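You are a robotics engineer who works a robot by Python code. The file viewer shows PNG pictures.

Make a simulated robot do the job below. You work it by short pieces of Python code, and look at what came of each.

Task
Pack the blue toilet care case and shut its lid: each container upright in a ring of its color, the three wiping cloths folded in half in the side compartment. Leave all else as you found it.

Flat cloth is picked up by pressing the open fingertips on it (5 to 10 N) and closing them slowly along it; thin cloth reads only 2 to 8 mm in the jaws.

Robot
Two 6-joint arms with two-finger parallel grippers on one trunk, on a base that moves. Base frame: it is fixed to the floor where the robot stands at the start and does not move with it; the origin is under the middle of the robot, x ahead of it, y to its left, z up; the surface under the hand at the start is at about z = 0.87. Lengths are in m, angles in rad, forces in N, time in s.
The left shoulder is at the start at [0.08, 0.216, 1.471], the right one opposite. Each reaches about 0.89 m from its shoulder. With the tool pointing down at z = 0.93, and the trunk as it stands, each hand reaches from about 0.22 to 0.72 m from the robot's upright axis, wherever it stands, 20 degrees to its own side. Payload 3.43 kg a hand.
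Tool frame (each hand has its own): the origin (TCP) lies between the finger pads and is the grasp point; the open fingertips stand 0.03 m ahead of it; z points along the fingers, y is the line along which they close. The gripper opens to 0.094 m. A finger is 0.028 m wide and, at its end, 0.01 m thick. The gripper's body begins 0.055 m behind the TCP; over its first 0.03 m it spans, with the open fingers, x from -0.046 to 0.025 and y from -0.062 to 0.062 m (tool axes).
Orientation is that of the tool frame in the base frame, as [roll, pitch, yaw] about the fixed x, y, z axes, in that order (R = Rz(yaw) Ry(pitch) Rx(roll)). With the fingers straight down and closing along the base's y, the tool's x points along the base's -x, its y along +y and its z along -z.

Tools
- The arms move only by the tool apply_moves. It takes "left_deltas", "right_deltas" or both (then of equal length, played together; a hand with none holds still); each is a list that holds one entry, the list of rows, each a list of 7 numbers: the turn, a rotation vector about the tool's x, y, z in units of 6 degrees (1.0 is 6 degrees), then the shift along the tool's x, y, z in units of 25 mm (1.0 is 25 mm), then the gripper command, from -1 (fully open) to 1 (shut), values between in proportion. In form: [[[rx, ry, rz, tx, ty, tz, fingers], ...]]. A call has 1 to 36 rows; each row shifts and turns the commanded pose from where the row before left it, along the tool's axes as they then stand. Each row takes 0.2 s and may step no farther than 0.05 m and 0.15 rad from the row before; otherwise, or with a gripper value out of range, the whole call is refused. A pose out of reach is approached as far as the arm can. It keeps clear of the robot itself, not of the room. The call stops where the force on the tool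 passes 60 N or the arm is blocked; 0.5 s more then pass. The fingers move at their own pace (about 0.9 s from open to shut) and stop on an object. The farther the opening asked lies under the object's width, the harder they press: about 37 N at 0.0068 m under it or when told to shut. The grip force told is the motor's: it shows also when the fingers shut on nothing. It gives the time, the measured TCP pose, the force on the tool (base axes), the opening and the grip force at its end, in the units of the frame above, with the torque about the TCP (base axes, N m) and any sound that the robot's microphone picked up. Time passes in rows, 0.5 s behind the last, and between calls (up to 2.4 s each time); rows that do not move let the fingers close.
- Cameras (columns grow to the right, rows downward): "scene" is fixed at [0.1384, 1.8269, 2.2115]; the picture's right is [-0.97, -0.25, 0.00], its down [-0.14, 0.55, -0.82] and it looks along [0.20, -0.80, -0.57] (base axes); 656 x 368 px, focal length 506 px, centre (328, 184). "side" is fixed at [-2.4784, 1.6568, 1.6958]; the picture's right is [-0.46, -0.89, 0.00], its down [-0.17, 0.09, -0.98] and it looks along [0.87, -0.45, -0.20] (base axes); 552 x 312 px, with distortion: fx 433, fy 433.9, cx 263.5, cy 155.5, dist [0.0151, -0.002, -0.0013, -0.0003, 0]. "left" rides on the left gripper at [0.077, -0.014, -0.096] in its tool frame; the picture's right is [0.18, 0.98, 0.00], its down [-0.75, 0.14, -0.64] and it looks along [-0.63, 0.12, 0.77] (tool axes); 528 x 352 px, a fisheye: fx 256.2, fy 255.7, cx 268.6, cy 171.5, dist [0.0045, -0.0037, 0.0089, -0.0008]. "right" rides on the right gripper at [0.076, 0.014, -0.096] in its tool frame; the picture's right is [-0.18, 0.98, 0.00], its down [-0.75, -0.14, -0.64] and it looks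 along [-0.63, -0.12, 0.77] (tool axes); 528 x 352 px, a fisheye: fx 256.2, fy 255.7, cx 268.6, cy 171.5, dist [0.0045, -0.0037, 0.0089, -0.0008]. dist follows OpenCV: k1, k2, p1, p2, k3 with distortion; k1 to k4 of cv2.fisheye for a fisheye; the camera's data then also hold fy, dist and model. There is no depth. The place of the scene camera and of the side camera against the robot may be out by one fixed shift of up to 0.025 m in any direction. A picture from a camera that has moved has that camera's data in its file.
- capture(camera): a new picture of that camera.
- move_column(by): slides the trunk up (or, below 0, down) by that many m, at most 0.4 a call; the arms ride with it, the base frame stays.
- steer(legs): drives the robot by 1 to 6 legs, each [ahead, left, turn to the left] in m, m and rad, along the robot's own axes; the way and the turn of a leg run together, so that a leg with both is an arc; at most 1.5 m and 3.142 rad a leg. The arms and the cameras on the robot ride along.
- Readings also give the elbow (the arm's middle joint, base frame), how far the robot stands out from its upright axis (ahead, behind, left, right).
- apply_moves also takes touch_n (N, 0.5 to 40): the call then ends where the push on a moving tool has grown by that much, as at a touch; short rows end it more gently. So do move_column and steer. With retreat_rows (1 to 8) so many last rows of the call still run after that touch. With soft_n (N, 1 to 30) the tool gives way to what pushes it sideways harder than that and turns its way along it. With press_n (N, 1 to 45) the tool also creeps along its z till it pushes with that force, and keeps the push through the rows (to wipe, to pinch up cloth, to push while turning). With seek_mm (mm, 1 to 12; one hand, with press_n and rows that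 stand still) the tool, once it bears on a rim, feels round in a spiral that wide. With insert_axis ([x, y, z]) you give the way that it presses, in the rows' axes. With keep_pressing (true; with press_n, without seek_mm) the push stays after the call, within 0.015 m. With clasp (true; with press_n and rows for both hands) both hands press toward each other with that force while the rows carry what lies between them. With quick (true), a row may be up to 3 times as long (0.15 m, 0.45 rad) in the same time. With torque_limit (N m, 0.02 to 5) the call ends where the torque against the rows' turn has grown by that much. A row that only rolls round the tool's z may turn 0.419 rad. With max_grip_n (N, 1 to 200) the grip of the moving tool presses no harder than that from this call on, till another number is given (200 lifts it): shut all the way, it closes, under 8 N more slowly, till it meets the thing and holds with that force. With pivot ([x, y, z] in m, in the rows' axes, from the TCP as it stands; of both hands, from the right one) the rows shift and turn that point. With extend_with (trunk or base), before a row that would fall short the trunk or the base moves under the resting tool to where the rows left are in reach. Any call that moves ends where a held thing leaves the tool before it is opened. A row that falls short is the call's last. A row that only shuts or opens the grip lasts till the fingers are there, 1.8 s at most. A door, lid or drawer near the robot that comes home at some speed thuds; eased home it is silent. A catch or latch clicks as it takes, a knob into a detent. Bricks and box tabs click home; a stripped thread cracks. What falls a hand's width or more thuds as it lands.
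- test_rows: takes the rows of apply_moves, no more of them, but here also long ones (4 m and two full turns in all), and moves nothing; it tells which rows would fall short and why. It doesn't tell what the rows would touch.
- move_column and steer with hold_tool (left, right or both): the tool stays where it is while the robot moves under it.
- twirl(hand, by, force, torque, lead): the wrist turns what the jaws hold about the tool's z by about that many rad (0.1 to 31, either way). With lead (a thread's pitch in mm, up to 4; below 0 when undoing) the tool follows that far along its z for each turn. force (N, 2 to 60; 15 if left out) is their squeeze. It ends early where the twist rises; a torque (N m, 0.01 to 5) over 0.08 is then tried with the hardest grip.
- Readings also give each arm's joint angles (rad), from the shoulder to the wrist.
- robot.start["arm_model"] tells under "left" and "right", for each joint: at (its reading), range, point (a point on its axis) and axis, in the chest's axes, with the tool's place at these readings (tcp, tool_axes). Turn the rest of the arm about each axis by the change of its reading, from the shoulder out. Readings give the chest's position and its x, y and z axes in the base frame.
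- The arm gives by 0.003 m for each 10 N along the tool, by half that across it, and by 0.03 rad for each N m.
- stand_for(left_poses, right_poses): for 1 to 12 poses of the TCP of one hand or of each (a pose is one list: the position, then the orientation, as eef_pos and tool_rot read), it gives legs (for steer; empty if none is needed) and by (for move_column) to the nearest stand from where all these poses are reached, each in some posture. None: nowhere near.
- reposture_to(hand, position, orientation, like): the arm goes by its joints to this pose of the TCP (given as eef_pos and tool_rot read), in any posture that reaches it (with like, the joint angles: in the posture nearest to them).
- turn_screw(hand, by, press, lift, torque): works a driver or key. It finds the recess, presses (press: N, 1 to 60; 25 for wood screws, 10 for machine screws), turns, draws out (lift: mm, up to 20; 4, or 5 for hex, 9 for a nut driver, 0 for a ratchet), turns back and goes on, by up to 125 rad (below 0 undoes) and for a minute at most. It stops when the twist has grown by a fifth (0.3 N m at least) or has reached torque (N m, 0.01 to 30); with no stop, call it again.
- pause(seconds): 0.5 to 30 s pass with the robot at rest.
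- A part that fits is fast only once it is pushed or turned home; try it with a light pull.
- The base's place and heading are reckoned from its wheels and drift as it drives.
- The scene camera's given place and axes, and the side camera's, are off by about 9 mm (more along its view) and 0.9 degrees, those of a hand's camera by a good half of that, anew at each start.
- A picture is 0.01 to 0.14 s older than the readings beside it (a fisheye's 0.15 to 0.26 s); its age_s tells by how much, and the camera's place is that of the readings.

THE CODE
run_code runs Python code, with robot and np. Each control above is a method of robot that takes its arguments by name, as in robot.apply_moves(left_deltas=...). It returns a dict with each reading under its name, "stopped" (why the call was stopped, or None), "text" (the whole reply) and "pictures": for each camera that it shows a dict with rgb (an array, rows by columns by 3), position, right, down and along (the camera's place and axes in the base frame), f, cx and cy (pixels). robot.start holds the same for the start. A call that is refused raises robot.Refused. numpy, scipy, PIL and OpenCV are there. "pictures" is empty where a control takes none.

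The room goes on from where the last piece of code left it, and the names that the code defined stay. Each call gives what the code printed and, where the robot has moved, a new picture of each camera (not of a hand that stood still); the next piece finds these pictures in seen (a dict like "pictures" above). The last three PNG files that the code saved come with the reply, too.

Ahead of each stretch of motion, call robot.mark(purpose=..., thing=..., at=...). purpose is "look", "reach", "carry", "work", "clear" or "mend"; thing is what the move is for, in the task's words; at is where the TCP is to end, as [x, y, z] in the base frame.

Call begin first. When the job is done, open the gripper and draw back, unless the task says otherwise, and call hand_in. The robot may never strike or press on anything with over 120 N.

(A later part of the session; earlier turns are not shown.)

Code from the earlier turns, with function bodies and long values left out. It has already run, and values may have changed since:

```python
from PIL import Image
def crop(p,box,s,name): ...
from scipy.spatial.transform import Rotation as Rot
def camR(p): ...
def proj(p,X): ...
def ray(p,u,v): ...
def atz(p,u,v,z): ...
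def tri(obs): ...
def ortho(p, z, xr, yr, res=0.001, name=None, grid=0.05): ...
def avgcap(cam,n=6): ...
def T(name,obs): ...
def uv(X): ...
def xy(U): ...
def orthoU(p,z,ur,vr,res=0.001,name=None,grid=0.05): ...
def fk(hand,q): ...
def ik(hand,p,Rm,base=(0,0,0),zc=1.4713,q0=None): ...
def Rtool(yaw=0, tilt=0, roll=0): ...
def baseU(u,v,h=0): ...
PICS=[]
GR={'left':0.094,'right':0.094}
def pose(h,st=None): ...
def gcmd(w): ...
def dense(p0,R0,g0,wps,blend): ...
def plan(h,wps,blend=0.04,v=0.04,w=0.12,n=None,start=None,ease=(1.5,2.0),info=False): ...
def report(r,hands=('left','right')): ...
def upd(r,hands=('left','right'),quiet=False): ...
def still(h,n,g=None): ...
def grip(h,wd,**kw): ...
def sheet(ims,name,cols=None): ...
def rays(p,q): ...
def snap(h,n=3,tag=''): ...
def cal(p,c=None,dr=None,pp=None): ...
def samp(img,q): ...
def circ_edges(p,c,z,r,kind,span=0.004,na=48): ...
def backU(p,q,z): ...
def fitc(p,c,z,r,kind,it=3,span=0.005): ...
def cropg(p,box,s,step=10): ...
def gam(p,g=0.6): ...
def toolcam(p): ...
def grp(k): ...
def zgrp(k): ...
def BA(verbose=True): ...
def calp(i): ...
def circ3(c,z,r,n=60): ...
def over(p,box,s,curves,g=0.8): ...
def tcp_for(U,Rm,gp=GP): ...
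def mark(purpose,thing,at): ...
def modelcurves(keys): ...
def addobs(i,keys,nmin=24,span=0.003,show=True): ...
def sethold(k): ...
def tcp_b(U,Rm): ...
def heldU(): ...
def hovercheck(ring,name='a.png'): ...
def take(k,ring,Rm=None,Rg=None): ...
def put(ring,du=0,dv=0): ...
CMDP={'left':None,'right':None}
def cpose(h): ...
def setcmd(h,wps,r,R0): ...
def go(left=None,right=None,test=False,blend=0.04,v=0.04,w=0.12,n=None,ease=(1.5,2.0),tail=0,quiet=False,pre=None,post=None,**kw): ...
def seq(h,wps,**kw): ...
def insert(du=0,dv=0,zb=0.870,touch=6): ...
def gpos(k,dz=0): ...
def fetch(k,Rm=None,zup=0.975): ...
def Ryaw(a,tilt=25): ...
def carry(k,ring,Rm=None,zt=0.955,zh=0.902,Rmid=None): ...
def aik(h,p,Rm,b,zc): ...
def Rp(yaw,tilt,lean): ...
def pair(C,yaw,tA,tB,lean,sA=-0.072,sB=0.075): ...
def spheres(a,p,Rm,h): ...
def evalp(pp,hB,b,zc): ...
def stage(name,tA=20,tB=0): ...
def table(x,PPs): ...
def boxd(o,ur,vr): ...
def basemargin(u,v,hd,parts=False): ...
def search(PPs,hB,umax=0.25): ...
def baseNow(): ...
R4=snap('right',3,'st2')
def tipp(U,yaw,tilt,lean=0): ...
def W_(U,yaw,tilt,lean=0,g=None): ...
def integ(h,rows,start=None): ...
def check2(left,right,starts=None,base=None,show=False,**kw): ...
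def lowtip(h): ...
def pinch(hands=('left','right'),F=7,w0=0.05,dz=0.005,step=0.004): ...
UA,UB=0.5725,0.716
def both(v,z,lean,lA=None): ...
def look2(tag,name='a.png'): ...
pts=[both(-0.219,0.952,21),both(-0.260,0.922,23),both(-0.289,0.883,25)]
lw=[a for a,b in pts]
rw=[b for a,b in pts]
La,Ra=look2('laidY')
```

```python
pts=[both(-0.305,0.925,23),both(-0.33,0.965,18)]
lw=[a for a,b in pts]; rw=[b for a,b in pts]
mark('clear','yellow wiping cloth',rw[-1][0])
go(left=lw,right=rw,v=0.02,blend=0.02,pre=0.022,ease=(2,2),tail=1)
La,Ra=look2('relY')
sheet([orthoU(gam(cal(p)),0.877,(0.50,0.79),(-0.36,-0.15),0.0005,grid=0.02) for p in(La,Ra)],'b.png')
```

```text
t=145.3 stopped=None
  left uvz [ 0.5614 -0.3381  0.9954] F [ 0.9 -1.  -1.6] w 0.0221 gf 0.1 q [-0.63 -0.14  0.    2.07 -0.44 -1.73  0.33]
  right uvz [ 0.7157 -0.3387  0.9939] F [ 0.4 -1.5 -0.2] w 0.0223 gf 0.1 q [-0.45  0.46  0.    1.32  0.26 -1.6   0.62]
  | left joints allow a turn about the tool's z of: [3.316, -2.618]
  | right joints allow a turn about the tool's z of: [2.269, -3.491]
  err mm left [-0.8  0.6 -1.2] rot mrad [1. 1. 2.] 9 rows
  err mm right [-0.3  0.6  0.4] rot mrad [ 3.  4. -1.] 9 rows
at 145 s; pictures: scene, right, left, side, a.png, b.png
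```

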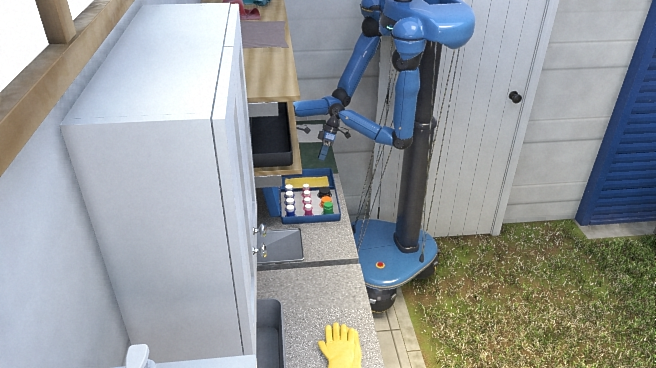

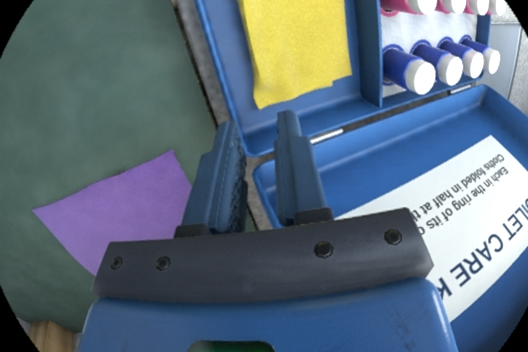

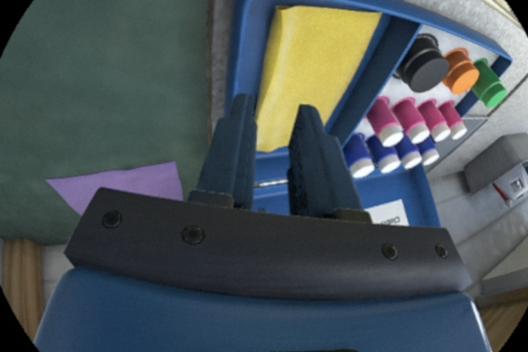

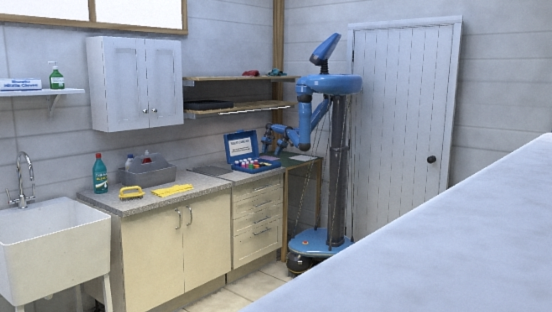

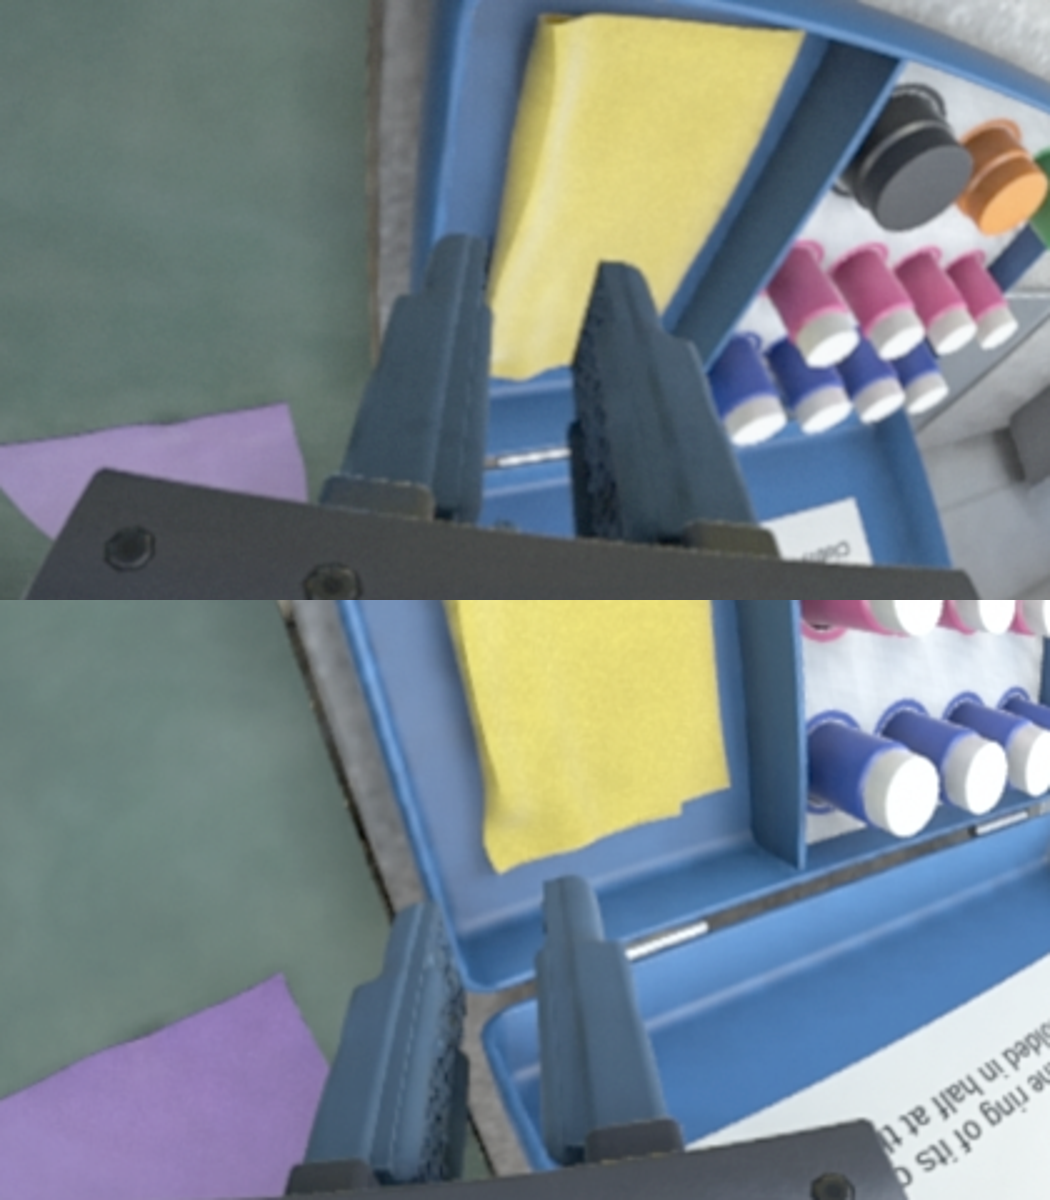

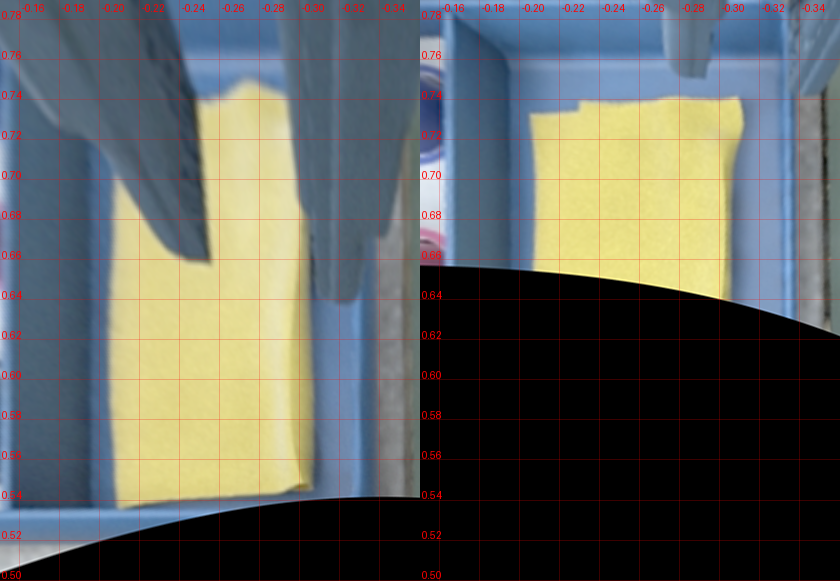

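```python
def PW(C,yaw,lean,g=None,tA=20,tB=0,sA=-0.0718,sB=0.0718,lA=None):
    d=np.array([np.cos(np.radians(yaw)),np.sin(np.radians(yaw)),0]); C=np.array(C,float)
    return W_(C+sA*d,yaw,tA,lean if lA is None else lA,g),W_(C+sB*d,yaw,tB,lean,g)
def split(pts): return [a for a,b in pts],[b for a,b in pts]
# white cloth: near edge v=-0.663, far edge v=-0.864
WC=(0.6205,-0.7665)
pts=[PW((0.64,-0.45,0.965),-22,12,0.03),PW((0.635,-0.57,0.955),-48,8,0.04),PW((0.625,-0.69,0.94),-75,3,0.05),PW((*WC,0.92),-90,0,0.05),PW((*WC,0.878),-90,0,0.05)]
lw,rw=split(pts); check2(lw,rw,show=True,blend=[0.06,0.06,0.04,0.025])
go(left=lw,right=rw,blend=[0.06,0.06,0.04,0.025],test=True)
for p in (R4,PICS[1],PICS[3]): pass
sheet([orthoU(cal(p),0.8705,(0.48,0.75),(-0.93,-0.63),0.0006,grid=0.02) for p in [R4,PICS[1],PICS[3]]+[q for q in PICS if q['tag']=='liftY' and q['hand']=='left']],'a.png',2)
```

```text
[[8.6 2.5 1.9 4.8 3.2 6.1 2.6 6.5 1.7]
 [8.6 2.5 2.1 4.8 3.8 5.5 2.3 6.2 1.6]
 [8.6 2.5 2.3 4.8 4.5 5.1 2.  5.8 1.6]
 [8.5 2.6 2.5 4.8 5.1 4.7 1.8 5.6 1.6]
 [8.3 2.7 2.6 4.8 5.6 4.3 1.6 5.4 1.5]
 [8.  2.9 2.8 4.8 6.  4.  1.5 5.2 1.4]
 [7.6 3.1 2.9 4.8 6.4 3.8 1.4 5.1 1.4]
 [7.2 3.3 3.1 4.9 6.7 3.6 1.3 5.  1.4]
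 [6.7 3.6 3.2 5.  6.9 3.5 1.2 5.  1.4]
 [6.1 4.  3.2 5.1 7.1 3.4 1.1 4.9 1.4]
 [5.5 4.4 3.3 5.2 7.1 3.3 1.1 4.9 1.4]
 [4.8 4.8 3.4 5.5 7.1 3.3 1.  4.9 1.6]
 [3.9 5.5 3.6 5.8 7.  3.4 1.  4.9 1.6]
 [2.9 6.3 3.8 6.3 6.7 3.6 1.1 4.9 1.6]
 [1.8 7.3 4.3 6.9 6.2 3.9 1.2 4.9 1.7]
 [1.2 8.  4.9 7.1 5.6 4.3 1.8 4.9 1.7]
 [1.  8.2 5.2 7.2 5.4 4.4 2.  4.9 1.7]]
17 rows; min margins (A reach, elbow, wrist, z | B reach, elbow, wrist, z | gap/2cm) [1.  2.5 1.9 4.8 3.2 3.3 1.  4.9 1.4]
17 every row is in reach
at 145 s; pictures: scene, side, a.png
```

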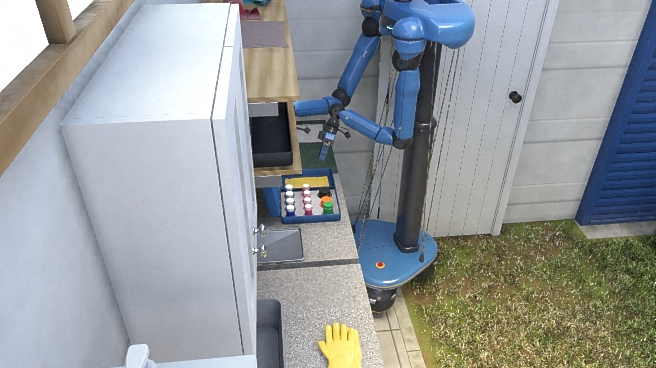

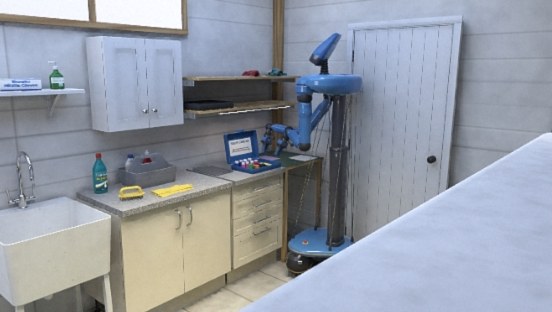

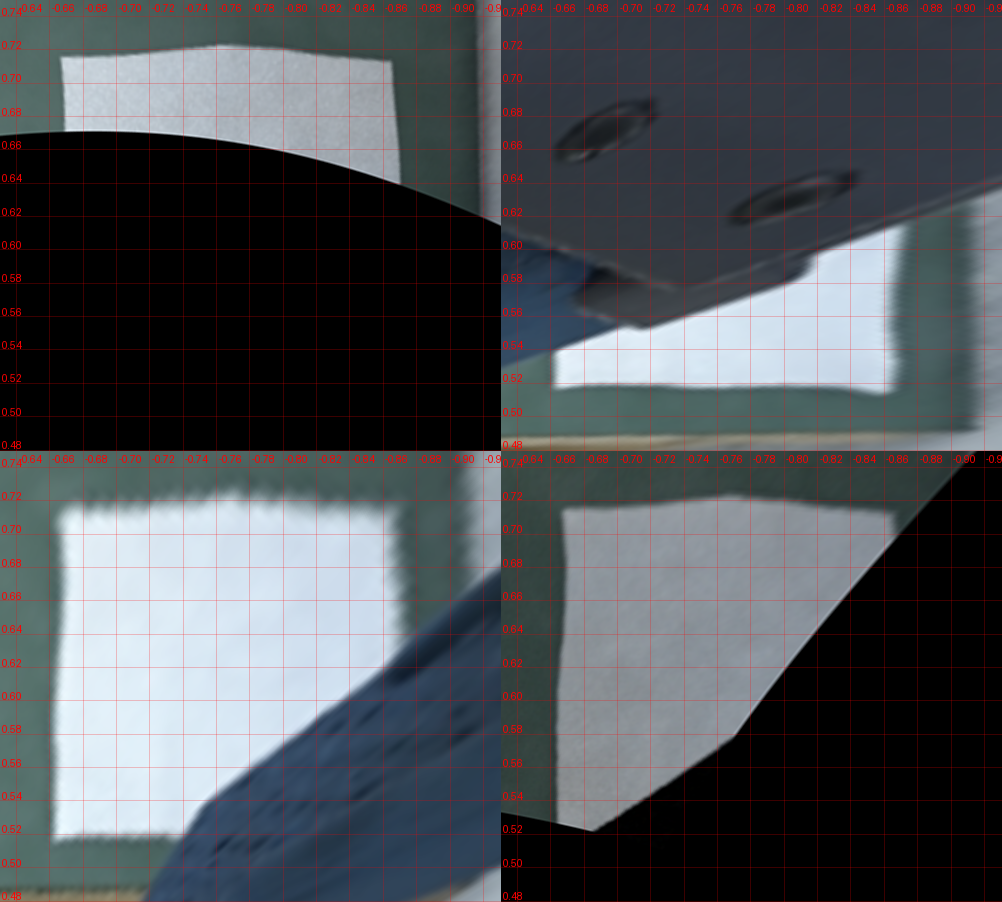

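```python
WC=(0.6205,-0.768)
pts=[PW((0.64,-0.45,0.965),-22,12,0.03),PW((0.635,-0.57,0.955),-48,8,0.04),PW((0.625,-0.69,0.94),-75,3,0.05),PW((*WC,0.92),-90.5,0,0.05),PW((*WC,0.8765),-90.5,0,0.05)]
lw,rw=split(pts)
mark('reach','white wiping cloth',rw[-1][0])
go(left=lw,right=rw,blend=[0.06,0.06,0.04,0.025],ease=(1.5,3),tail=1)
La=snap('left',2,'overW'); Ra=snap('right',2,'overW')
sheet([orthoU(cal(p),0.8705,(0.48,0.75),(-0.93,-0.63),0.0005,grid=0.02) for p in(La,Ra)],'a.png',2)
print(lowtip('left'),lowtip('right'))
```

```text
t=149.4 stopped=None
  left uvz [ 0.6214 -0.6861  0.9083] F [ 0.9 -1.7  1.9] w 0.05 gf 0.1 q [-0.88  0.54  0.    0.9   0.28 -1.22 -0.9 ]
  right uvz [ 0.6198 -0.8397  0.9054] F [0.5 1.1 2. ] w 0.0503 gf 0.0 q [ 0.57  0.02  0.    1.67  0.   -1.7   1.14]
  | left joints allow a turn about the tool's z of: [2.094, -3.84]
  | right joints allow a turn about the tool's z of: [1.745, -4.014]
  err mm left [ 0.2 -0.2 -1.2] rot mrad [0. 3. 6.] 18 rows
  err mm right [-0.1  0.1 -1.1] rot mrad [ 4.  2. -0.] 18 rows
(array([ 0.62128439, -0.6963713 ,  0.88010873]), np.float64(0.875321312019962)) (array([ 0.61973016, -0.83959691,  0.87540028]), np.float64(0.8753442781968827))
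at 149 s; pictures: scene, right, left, side, a.png
```

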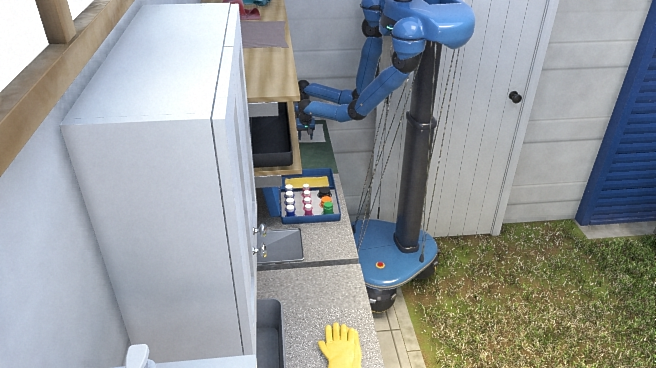

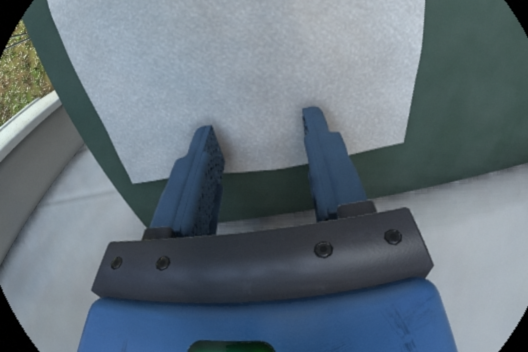

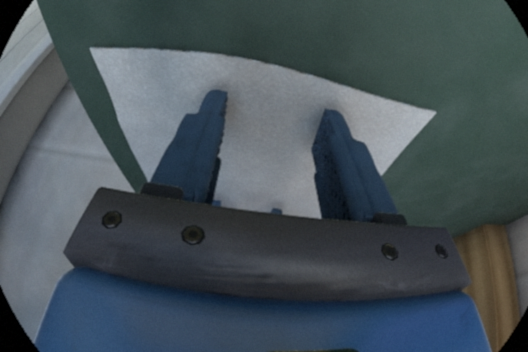

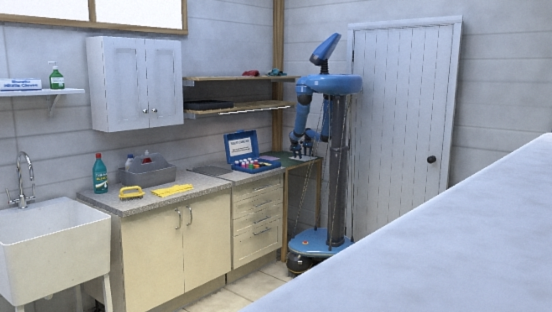

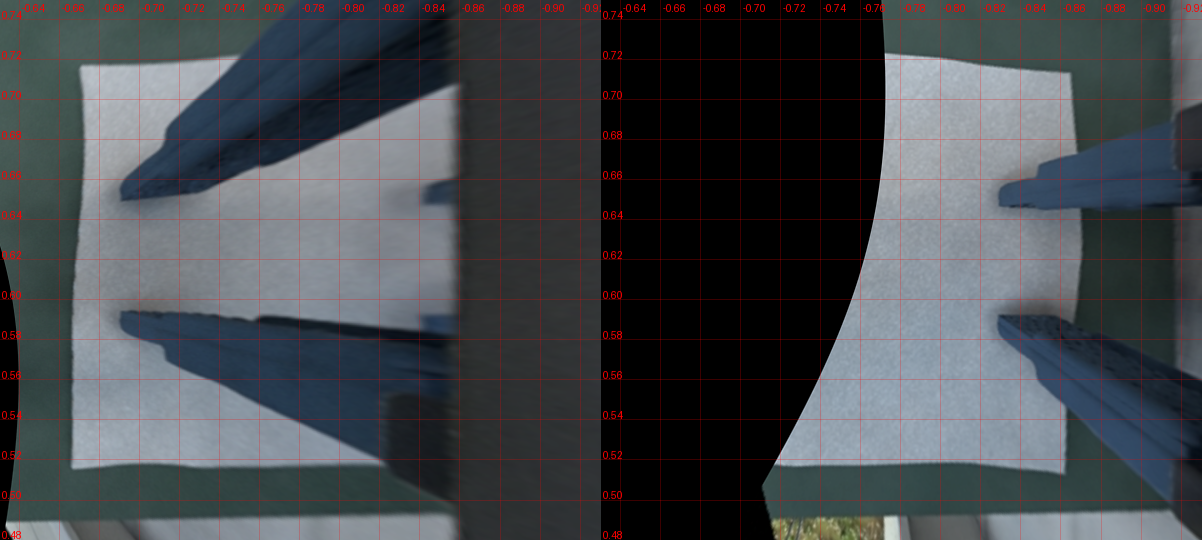

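```python
mark('work','white wiping cloth',rw[-1][0]-[0,0,0.005])
pinch(F=8,dz=0.004,step=0.005)
La,Ra=look2('pinchW')
sheet([orthoU(cal(p),0.8705,(0.48,0.75),(-0.93,-0.63),0.0005,grid=0.02) for p in(La,Ra)],'b.png',2)
```

```text
t=150.7 stopped=None
  left uvz [ 0.6213 -0.686   0.9047] F [0.2 1.2 7.8] w 0.05 gf 0.1 q [-0.88  0.55  0.    0.87  0.27 -1.2  -0.9 ]
  right uvz [ 0.6198 -0.8393  0.9013] F [0.4 0.7 7.7] w 0.0503 gf 0.0 q [ 0.57  0.03  0.    1.66 -0.   -1.68  1.14]
  | left_mean force: [0.4, 0.77, 6.75]
  | left_still pressing with: 8
  | right_mean force: [0.63, 0.63, 5.95]
  | right_still pressing with: 8
  | left joints allow a turn about the tool's z of: [2.094, -3.84]
  | right joints allow a turn about the tool's z of: [1.745, -4.014]
left (array([ 0.62119076, -0.69615269,  0.87648812]), np.float64(0.8717270263467436))
right (array([ 0.61980697, -0.83936714,  0.87130006]), np.float64(0.8712720625076081))
t=159.7 stopped=None
  left uvz [ 0.6232 -0.6875  0.9047] F [ 1.8 -0.6  8.6] w 0.0055 gf 5.6 q [-0.88  0.56  0.    0.87  0.28 -1.18 -0.9 ]
  right uvz [ 0.6189 -0.839   0.9014] F [-2.6  1.   7.6] w 0.0054 gf 5.8 q [ 0.57  0.02  0.    1.66  0.   -1.69  1.14]
  | left_mean force: [1.57, -0.14, 8.46]
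  | right_mean force: [-2.36, -0.06, 7.87]
  | left joints allow a turn about the tool's z of: [2.094, -3.84]
  | right joints allow a turn about the tool's z of: [1.745, -4.014]
left (array([ 0.62344612, -0.69797965,  0.87658209]), np.float64(0.8717026954372293))
right (array([ 0.61883367, -0.83884467,  0.87140028]), np.float64(0.8713442781968826))
at 160 s; pictures: scene, right, left, side, a.png, b.png
```

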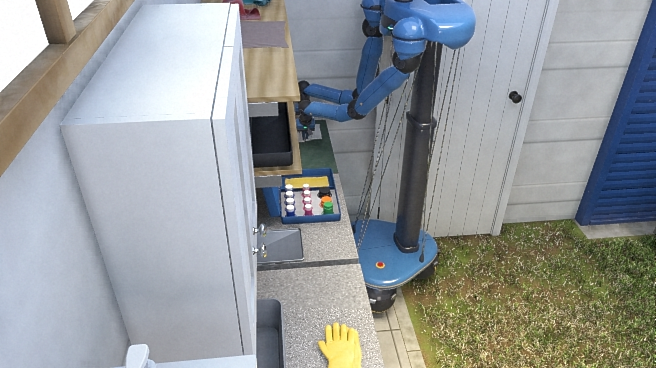

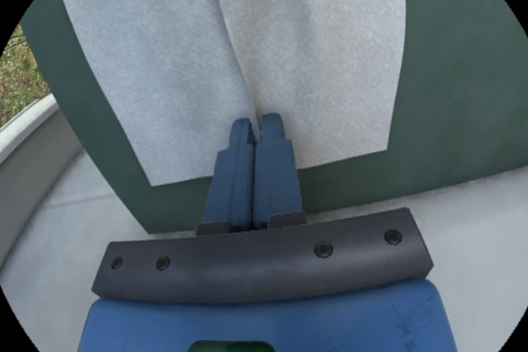

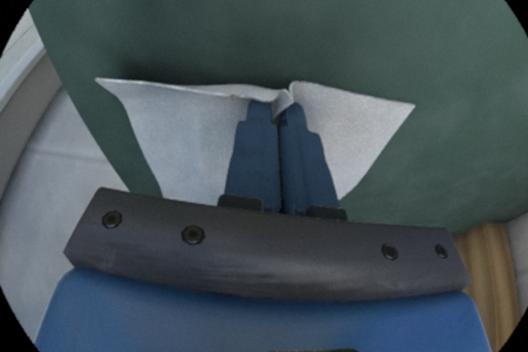

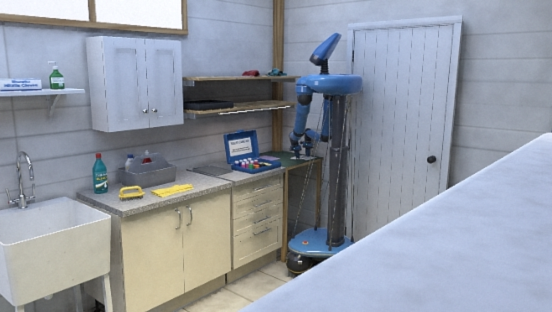

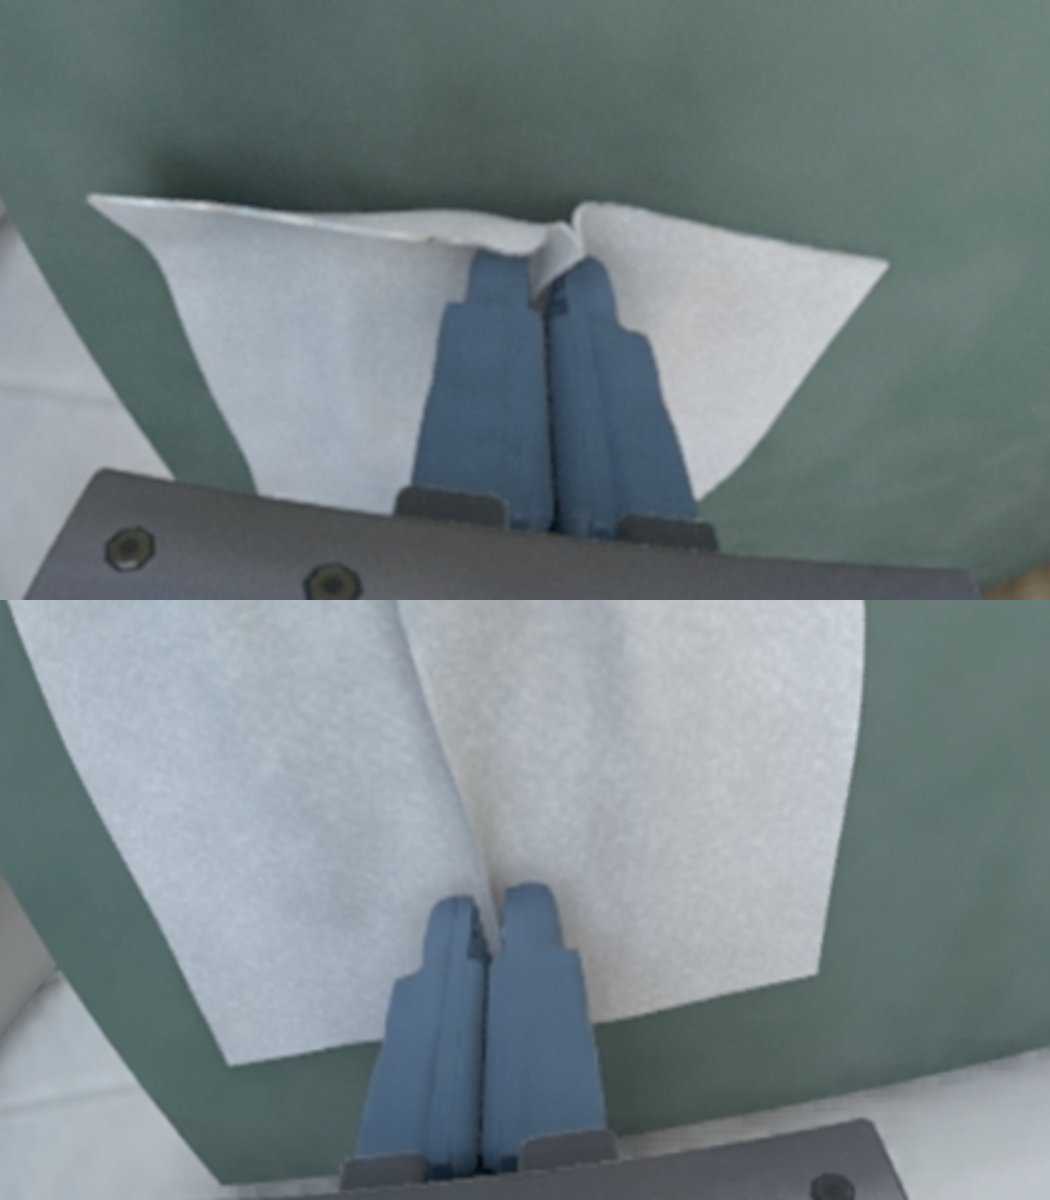

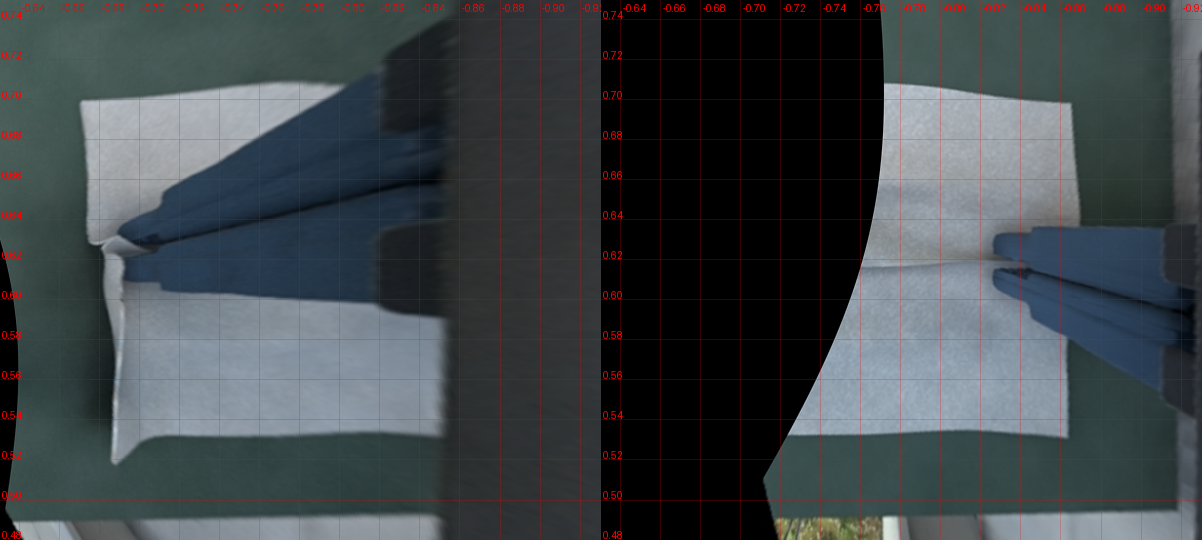

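```python
S2=dict(sA=-0.0708,sB=0.0708)
pts=[PW((0.621,-0.768,0.94),-91,6,**S2),PW((0.63,-0.70,1.0),-78,16,lA=12,**S2),PW((0.64,-0.56,1.015),-45,18,lA=12,**S2),PW((0.643,-0.40,1.023),-10,19,lA=14,**S2),PW((0.643,-0.30,1.023),0,20,lA=17,**S2),PW((0.643,-0.213,1.02),0,20,**S2),PW((0.643,-0.211,0.978),0,20,**S2)]
lw,rw=split(pts); bl=[0.04,0.06,0.06,0.04,0.04,0.025]
check2(lw,rw,show=False,blend=bl,v=0.028,w=0.11)
go(left=lw,right=rw,blend=bl,v=0.028,w=0.11,test=True,pre=0)
```

```text
29 rows; min margins (A reach, elbow, wrist, z | B reach, elbow, wrist, z | gap/2cm) [1.  1.5 0.9 4.8 1.1 2.2 1.  4.8 0.7]
29 every row is in reach
at 160 s; pictures: scene, side
```

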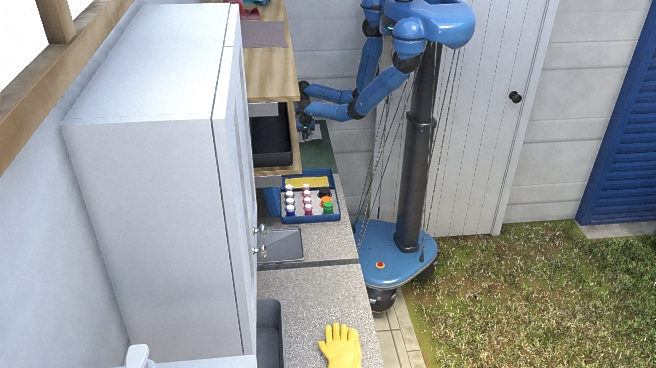

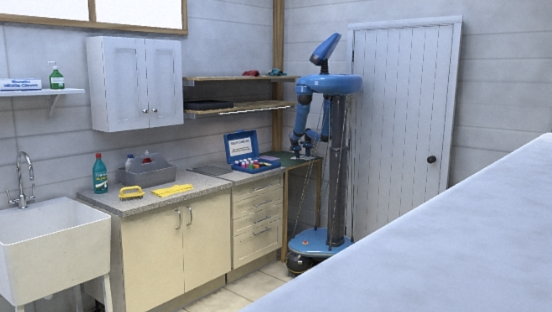

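```python
def pairrows(keys,v=0.028,w=0.11,blend=0.04,ease=(2,2.5),sep=None):
    # keys: rows of (u,v,z,yaw,leanA,leanB,tiltA,tiltB); the first is where the hands are
    K=np.array(keys,float); ts,X,_,_=dense(K[0,:3],np.eye(3),0,[(k[:3],) for k in K[1:]],blend)
    ts=ts[::8]; X=X[::8]; Pm=np.stack([np.interp(ts,np.arange(len(K)),K[:,j]) for j in range(3,8)],-1)
    def at(x,m): return PW(x,m[0],m[2],lA=m[1],tA=m[3],tB=m[4],sA=-sep/2,sB=sep/2)
    D=[at(x,m) for x,m in zip(X,Pm)]; ds=np.zeros(len(ts)-1)
    for j in(0,1):
        P_=np.array([d[j][0] for d in D]); Q=Rot.from_matrix(np.array([d[j][1] for d in D]))
        ds=np.maximum(ds,np.maximum(np.linalg.norm(np.diff(P_,axis=0),axis=1)/v,(Q[:-1].inv()*Q[1:]).magnitude()/w))
    s=np.r_[0,np.cumsum(ds+1e-7)]; N=int(np.ceil(s[-1]+sum(ease)/2))
    tt=np.linspace(0,N,N*50+1); vel=np.minimum(1,np.minimum((tt+1e-3)/ease[0],(N-tt+1e-3)/ease[1])); cs=np.r_[0,np.cumsum((vel[1:]+vel[:-1])/2)]
    sk=cs[50::50]/cs[-1]*s[-1]; A=np.c_[X,Pm]; Ak=np.stack([np.interp(sk,s,A[:,j]) for j in range(8)],-1)
    return [at(a[:3],a[3:]) for a in Ak]
def go2(keys,sep,test=False,pre=None,tail=1,**kw):
    PS=pairrows(keys,sep=sep,**kw); args={}
    for j,h in enumerate(('left','right')):
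        p,Rm=cpose(h); rows=still(h,1,pre) if pre is not None else []; g=GR[h] if pre is None else pre
        for d in PS:
            pn,Rn=d[j][:2]; rows.append([float(a) for a in list(Rot.from_matrix(Rm.T@Rn).as_rotvec()/np.radians(6))+list(Rm.T@(pn-p)/0.025)+[gcmd(g)]]); p,Rm=pn,Rn
        args[h+'_deltas']=[rows+still(h,tail,g)]
    b,zc=baseNow(); M=np.array([evalp([d[0][:2],d[1][:2]],'right',b,zc) for d in PS]); print(len(PS),'rows, margins',np.round(M.min(0),1))
    if test: r=robot.test_rows(**args); print(r['text']); return r
    r=upd(robot.apply_moves(**args))
    for j,h in enumerate(('left','right')):
        if pre is not None: GR[h]=pre
        CMDP[h]=None if r['stopped'] else PS[-1][j][:2]; print('  err',h,np.round(1000*uv(pose(h)[0]-PS[-1][j][0]),1))
    return r
for h in('left','right'):
    t,Rm=pose(h); CMDP[h]=(t+Rm[:,2]*0.0033,Rm)
SEP=0.141
k0=(0.6211,-0.7684,0.8715,-91.8,0,0,20,0); k1=(0.621,-0.768,0.94,-91,5,6,20,0); k2=(0.63,-0.70,1.0,-78,12,16,20,0); k3=(0.64,-0.56,1.015,-45,12,18,20,0)
mark('carry','white wiping cloth',both(-0.289,0.887,25)[1][0])
go2([k0,k1,k2,k3],SEP,pre=0,blend=[0.04,0.06])
La,Ra=look2('liftW')
sc=avgcap('scene',3); sd=avgcap('side',3)
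sheet([Image.fromarray(sc['rgb']).crop((280,90,360,180)).resize((640,720),Image.BICUBIC),Image.fromarray(sd['rgb']).crop((260,110,330,180)).resize((700,700),Image.BICUBIC)],'c.png')
```

```text
14 rows, margins [0.9 2.7 1.9 5.  5.5 2.2 1.  4.8 1.6]
t=163.1 stopped=None
  left uvz [ 0.5789 -0.5063  1.0471] F [ 0.6 -3.7 -1.5] w 0.002 gf 37.2 q [-0.83  0.06  0.    2.03 -0.16 -1.73 -0.18]
  right uvz [ 0.6836 -0.6165  1.0432] F [-0.2  0.4  1.1] w 0.0022 gf 37.3 q [ 0.06  0.06  0.    2.05  0.21 -1.86  0.94]
  | left joints allow a turn about the tool's z of: [2.793, -3.142]
  | right joints allow a turn about the tool's z of: [1.92, -3.84]
  err left [ 0.2  0.7 -0.3]
  err right [ 0.3 -0.1 -0.3]
at 163 s; pictures: scene, right, left, side, a.png, c.png
```

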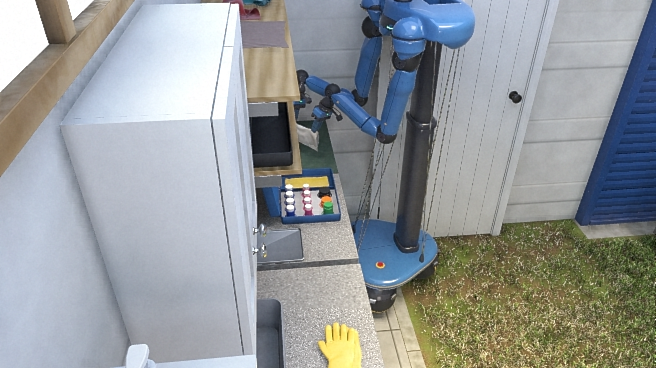

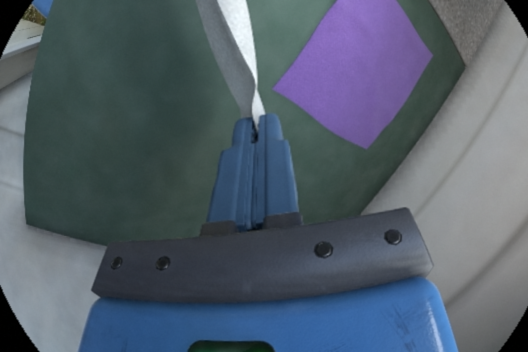

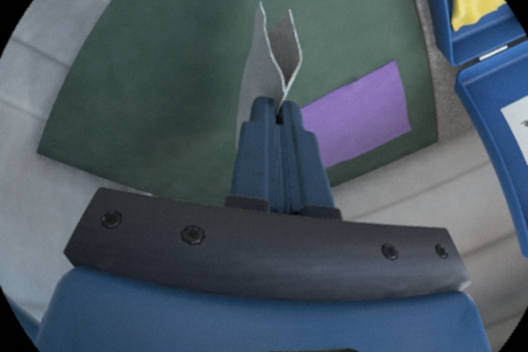

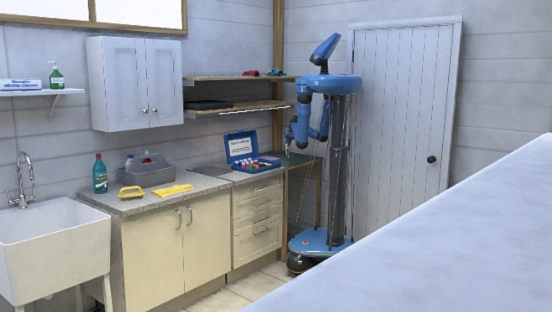

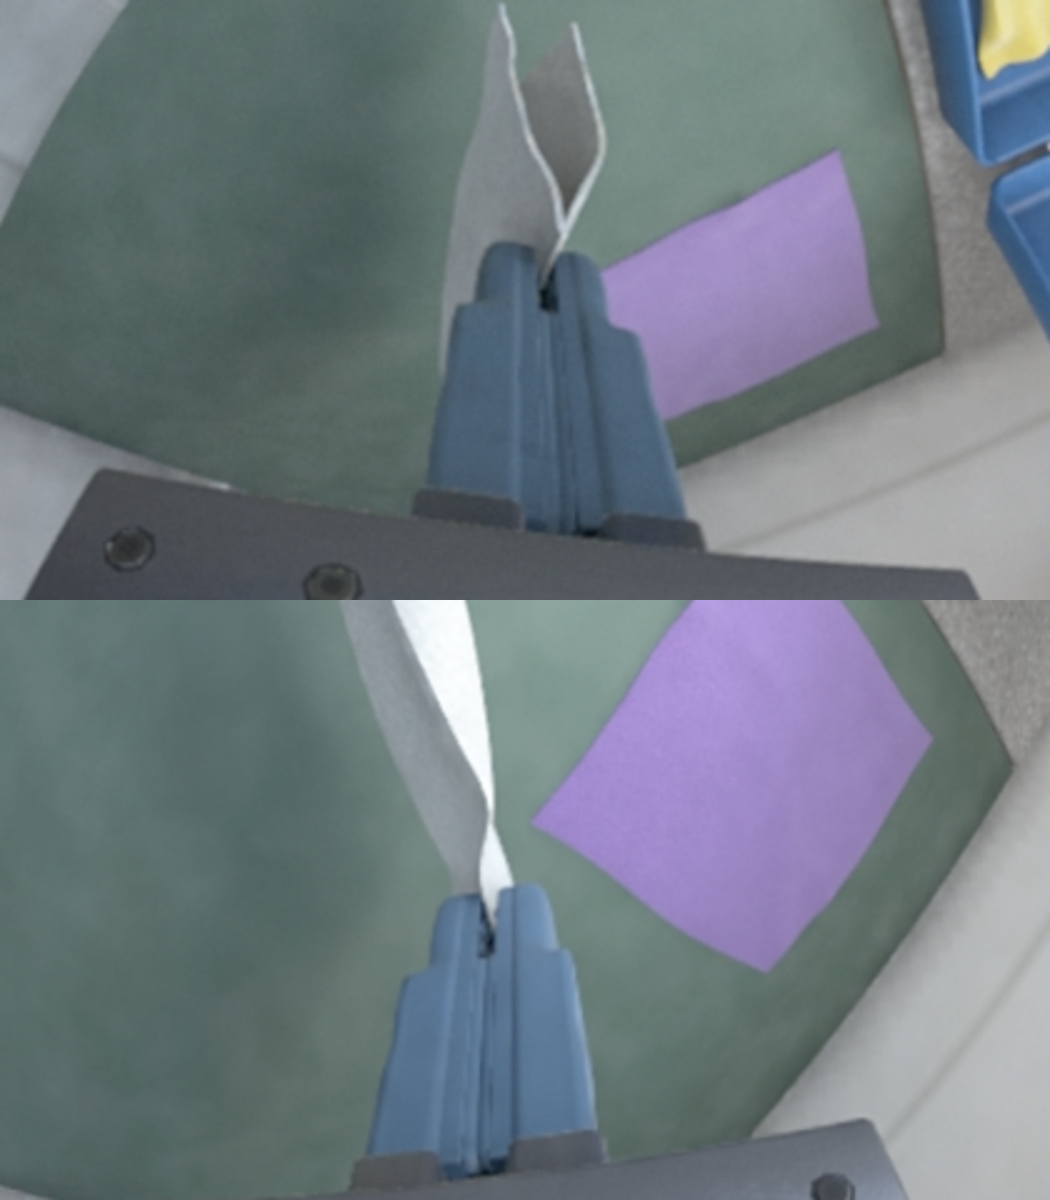

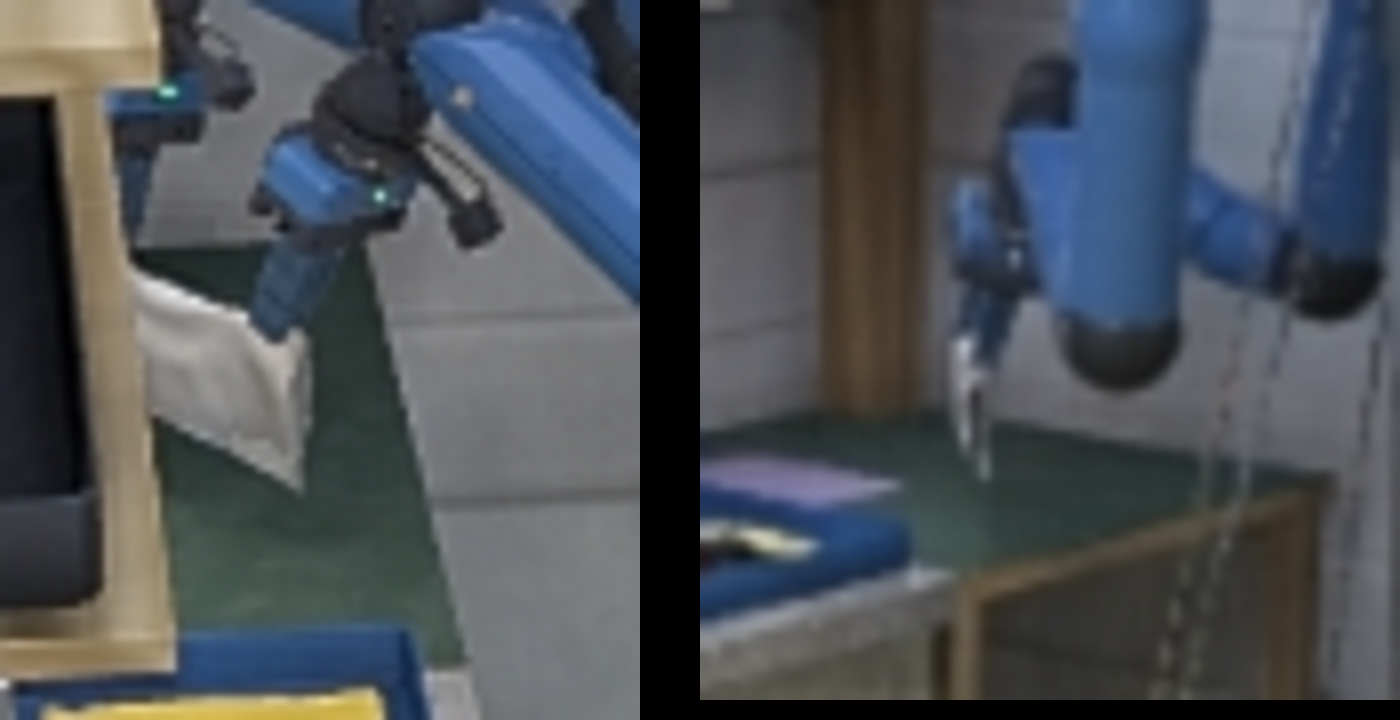

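```python
k4=(0.643,-0.40,1.023,-10,14,19,20,0); k5=(0.643,-0.30,1.023,0,17,20,20,0); k6=(0.643,-0.217,1.02,0,20,20,20,0); k7=(0.643,-0.216,0.977,0,20,20,20,0)
mark('carry','white wiping cloth',both(-0.289,0.887,25)[1][0])
go2([k3,k4,k5,k6,k7],SEP,blend=[0.05,0.04,0.025],v=0.026,ease=(2,3))
La,Ra=look2('overC2')
sheet([orthoU(gam(cal(p)),0.885,(0.50,0.79),(-0.36,-0.15),0.0005,grid=0.02) for p in(La,Ra)],'b.png')
```

```text
19 rows, margins [8.4 1.5 0.9 4.8 1.2 2.7 1.  5.  1.6]
t=167.7 stopped=None
  left uvz [ 0.5629 -0.224   1.0095] F [ 1.1 -1.6  1.5] w 0.002 gf 36.8 q [-0.26 -0.22  0.    2.18 -0.38 -1.63 -0.02]
  right uvz [ 0.7119 -0.2262  1.0034] F [-0.4  0.6  2.8] w 0.0022 gf 37.1 q [-0.61  0.67  0.    0.98  0.26 -1.42  0.73]
  | left joints allow a turn about the tool's z of: [2.967, -2.967]
  | right joints allow a turn about the tool's z of: [2.269, -3.665]
  err left [0.7 1.6 1.2]
  err right [-1.6  0.  -1.8]
at 171 s; pictures: scene, right, left, side, a.png, b.png
```

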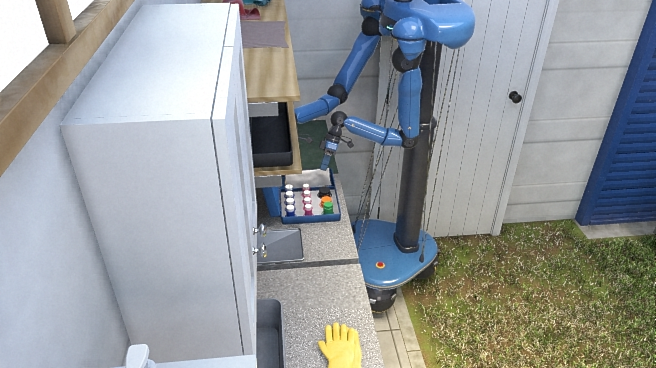

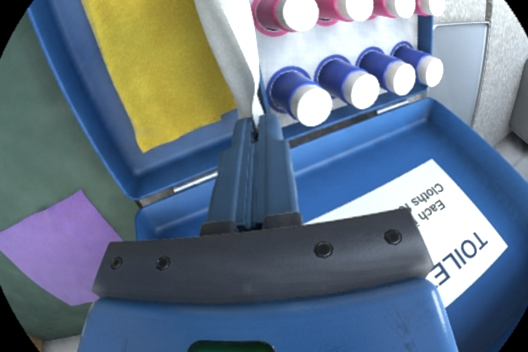

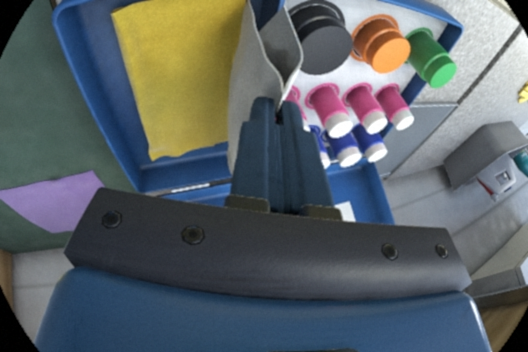

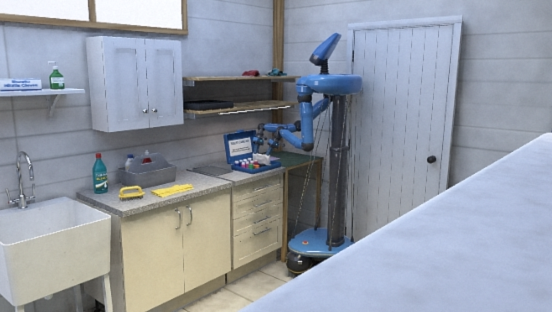

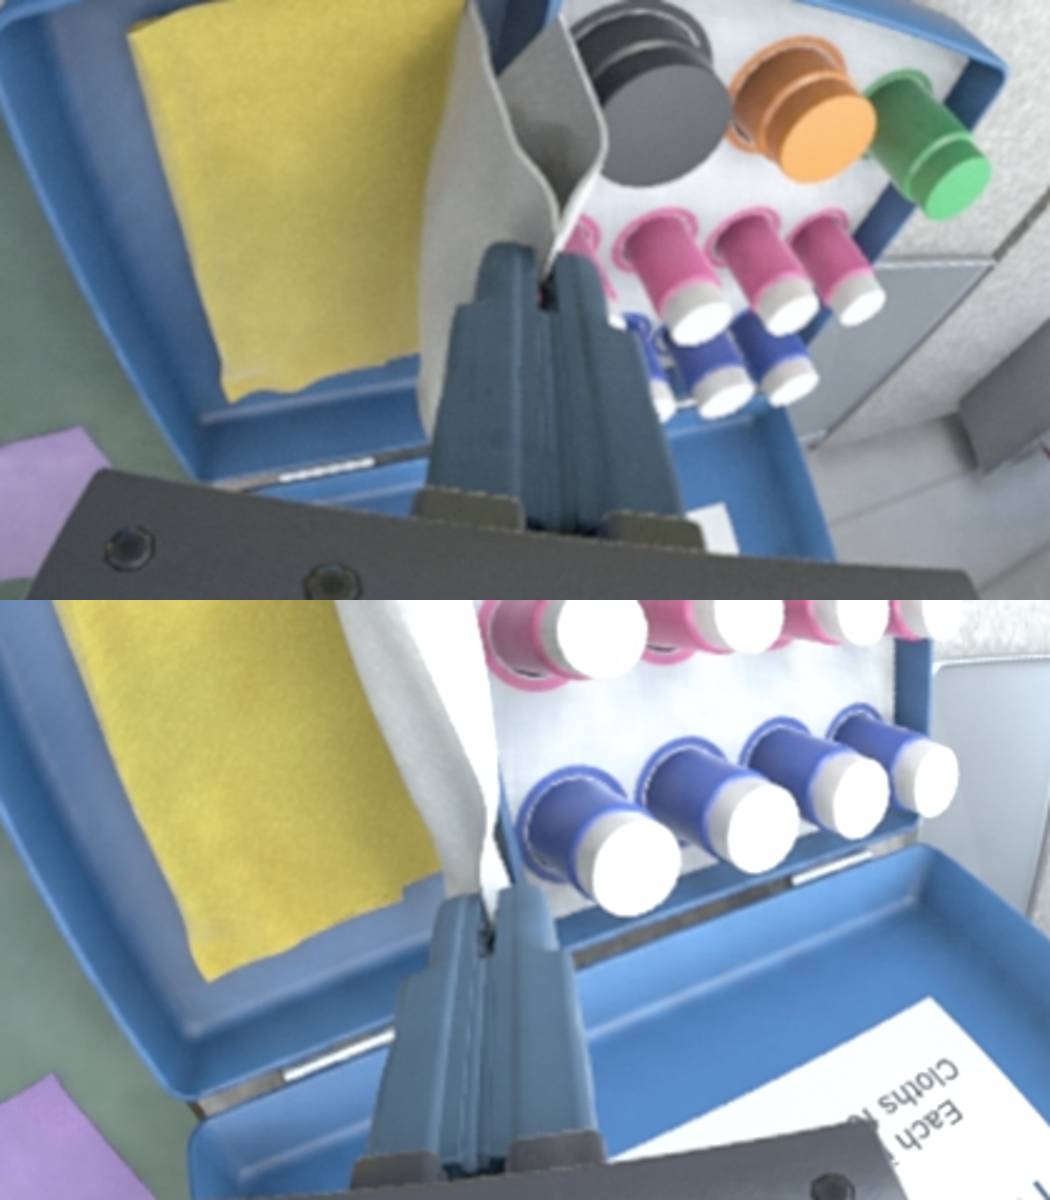

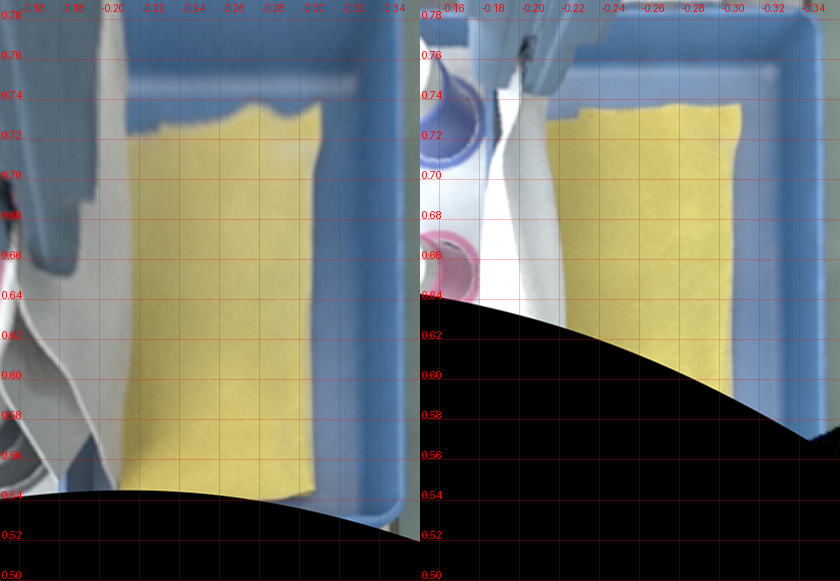

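```python
kk=[k7,(0.643,-0.225,0.966,0,21,21,20,0),(0.643,-0.268,0.933,0,23,23,20,0),(0.643,-0.294,0.891,0,25,25,20,0)]
mark('carry','white wiping cloth',both(-0.294,0.891,25)[1][0])
go2(kk,SEP,blend=0.02,v=0.012,ease=(1,2))
La,Ra=look2('laidW')
```

```text
12 rows, margins [6.6 2.  2.7 4.8 1.2 7.6 4.  6.9 1.6]
t=173.6 stopped=None
  left uvz [ 0.5623 -0.3041  0.9219] F [ 1.5 -2.8  1.3] w 0.002 gf 37.5 q [-0.59 -0.18  0.    1.84 -0.53 -1.52  0.36]
  right uvz [ 0.712  -0.3066  0.9165] F [-0.4 -0.1  3.4] w 0.0022 gf 37.7 q [-0.47  0.48  0.    1.01  0.37 -1.26  0.53]
  | left joints allow a turn about the tool's z of: [3.316, -2.618]
  | right joints allow a turn about the tool's z of: [2.443, -3.491]
  err left [0.1 1.9 0.6]
  err right [-1.5  0.1 -1.7]
at 174 s; pictures: scene, right, left, side, a.png
```

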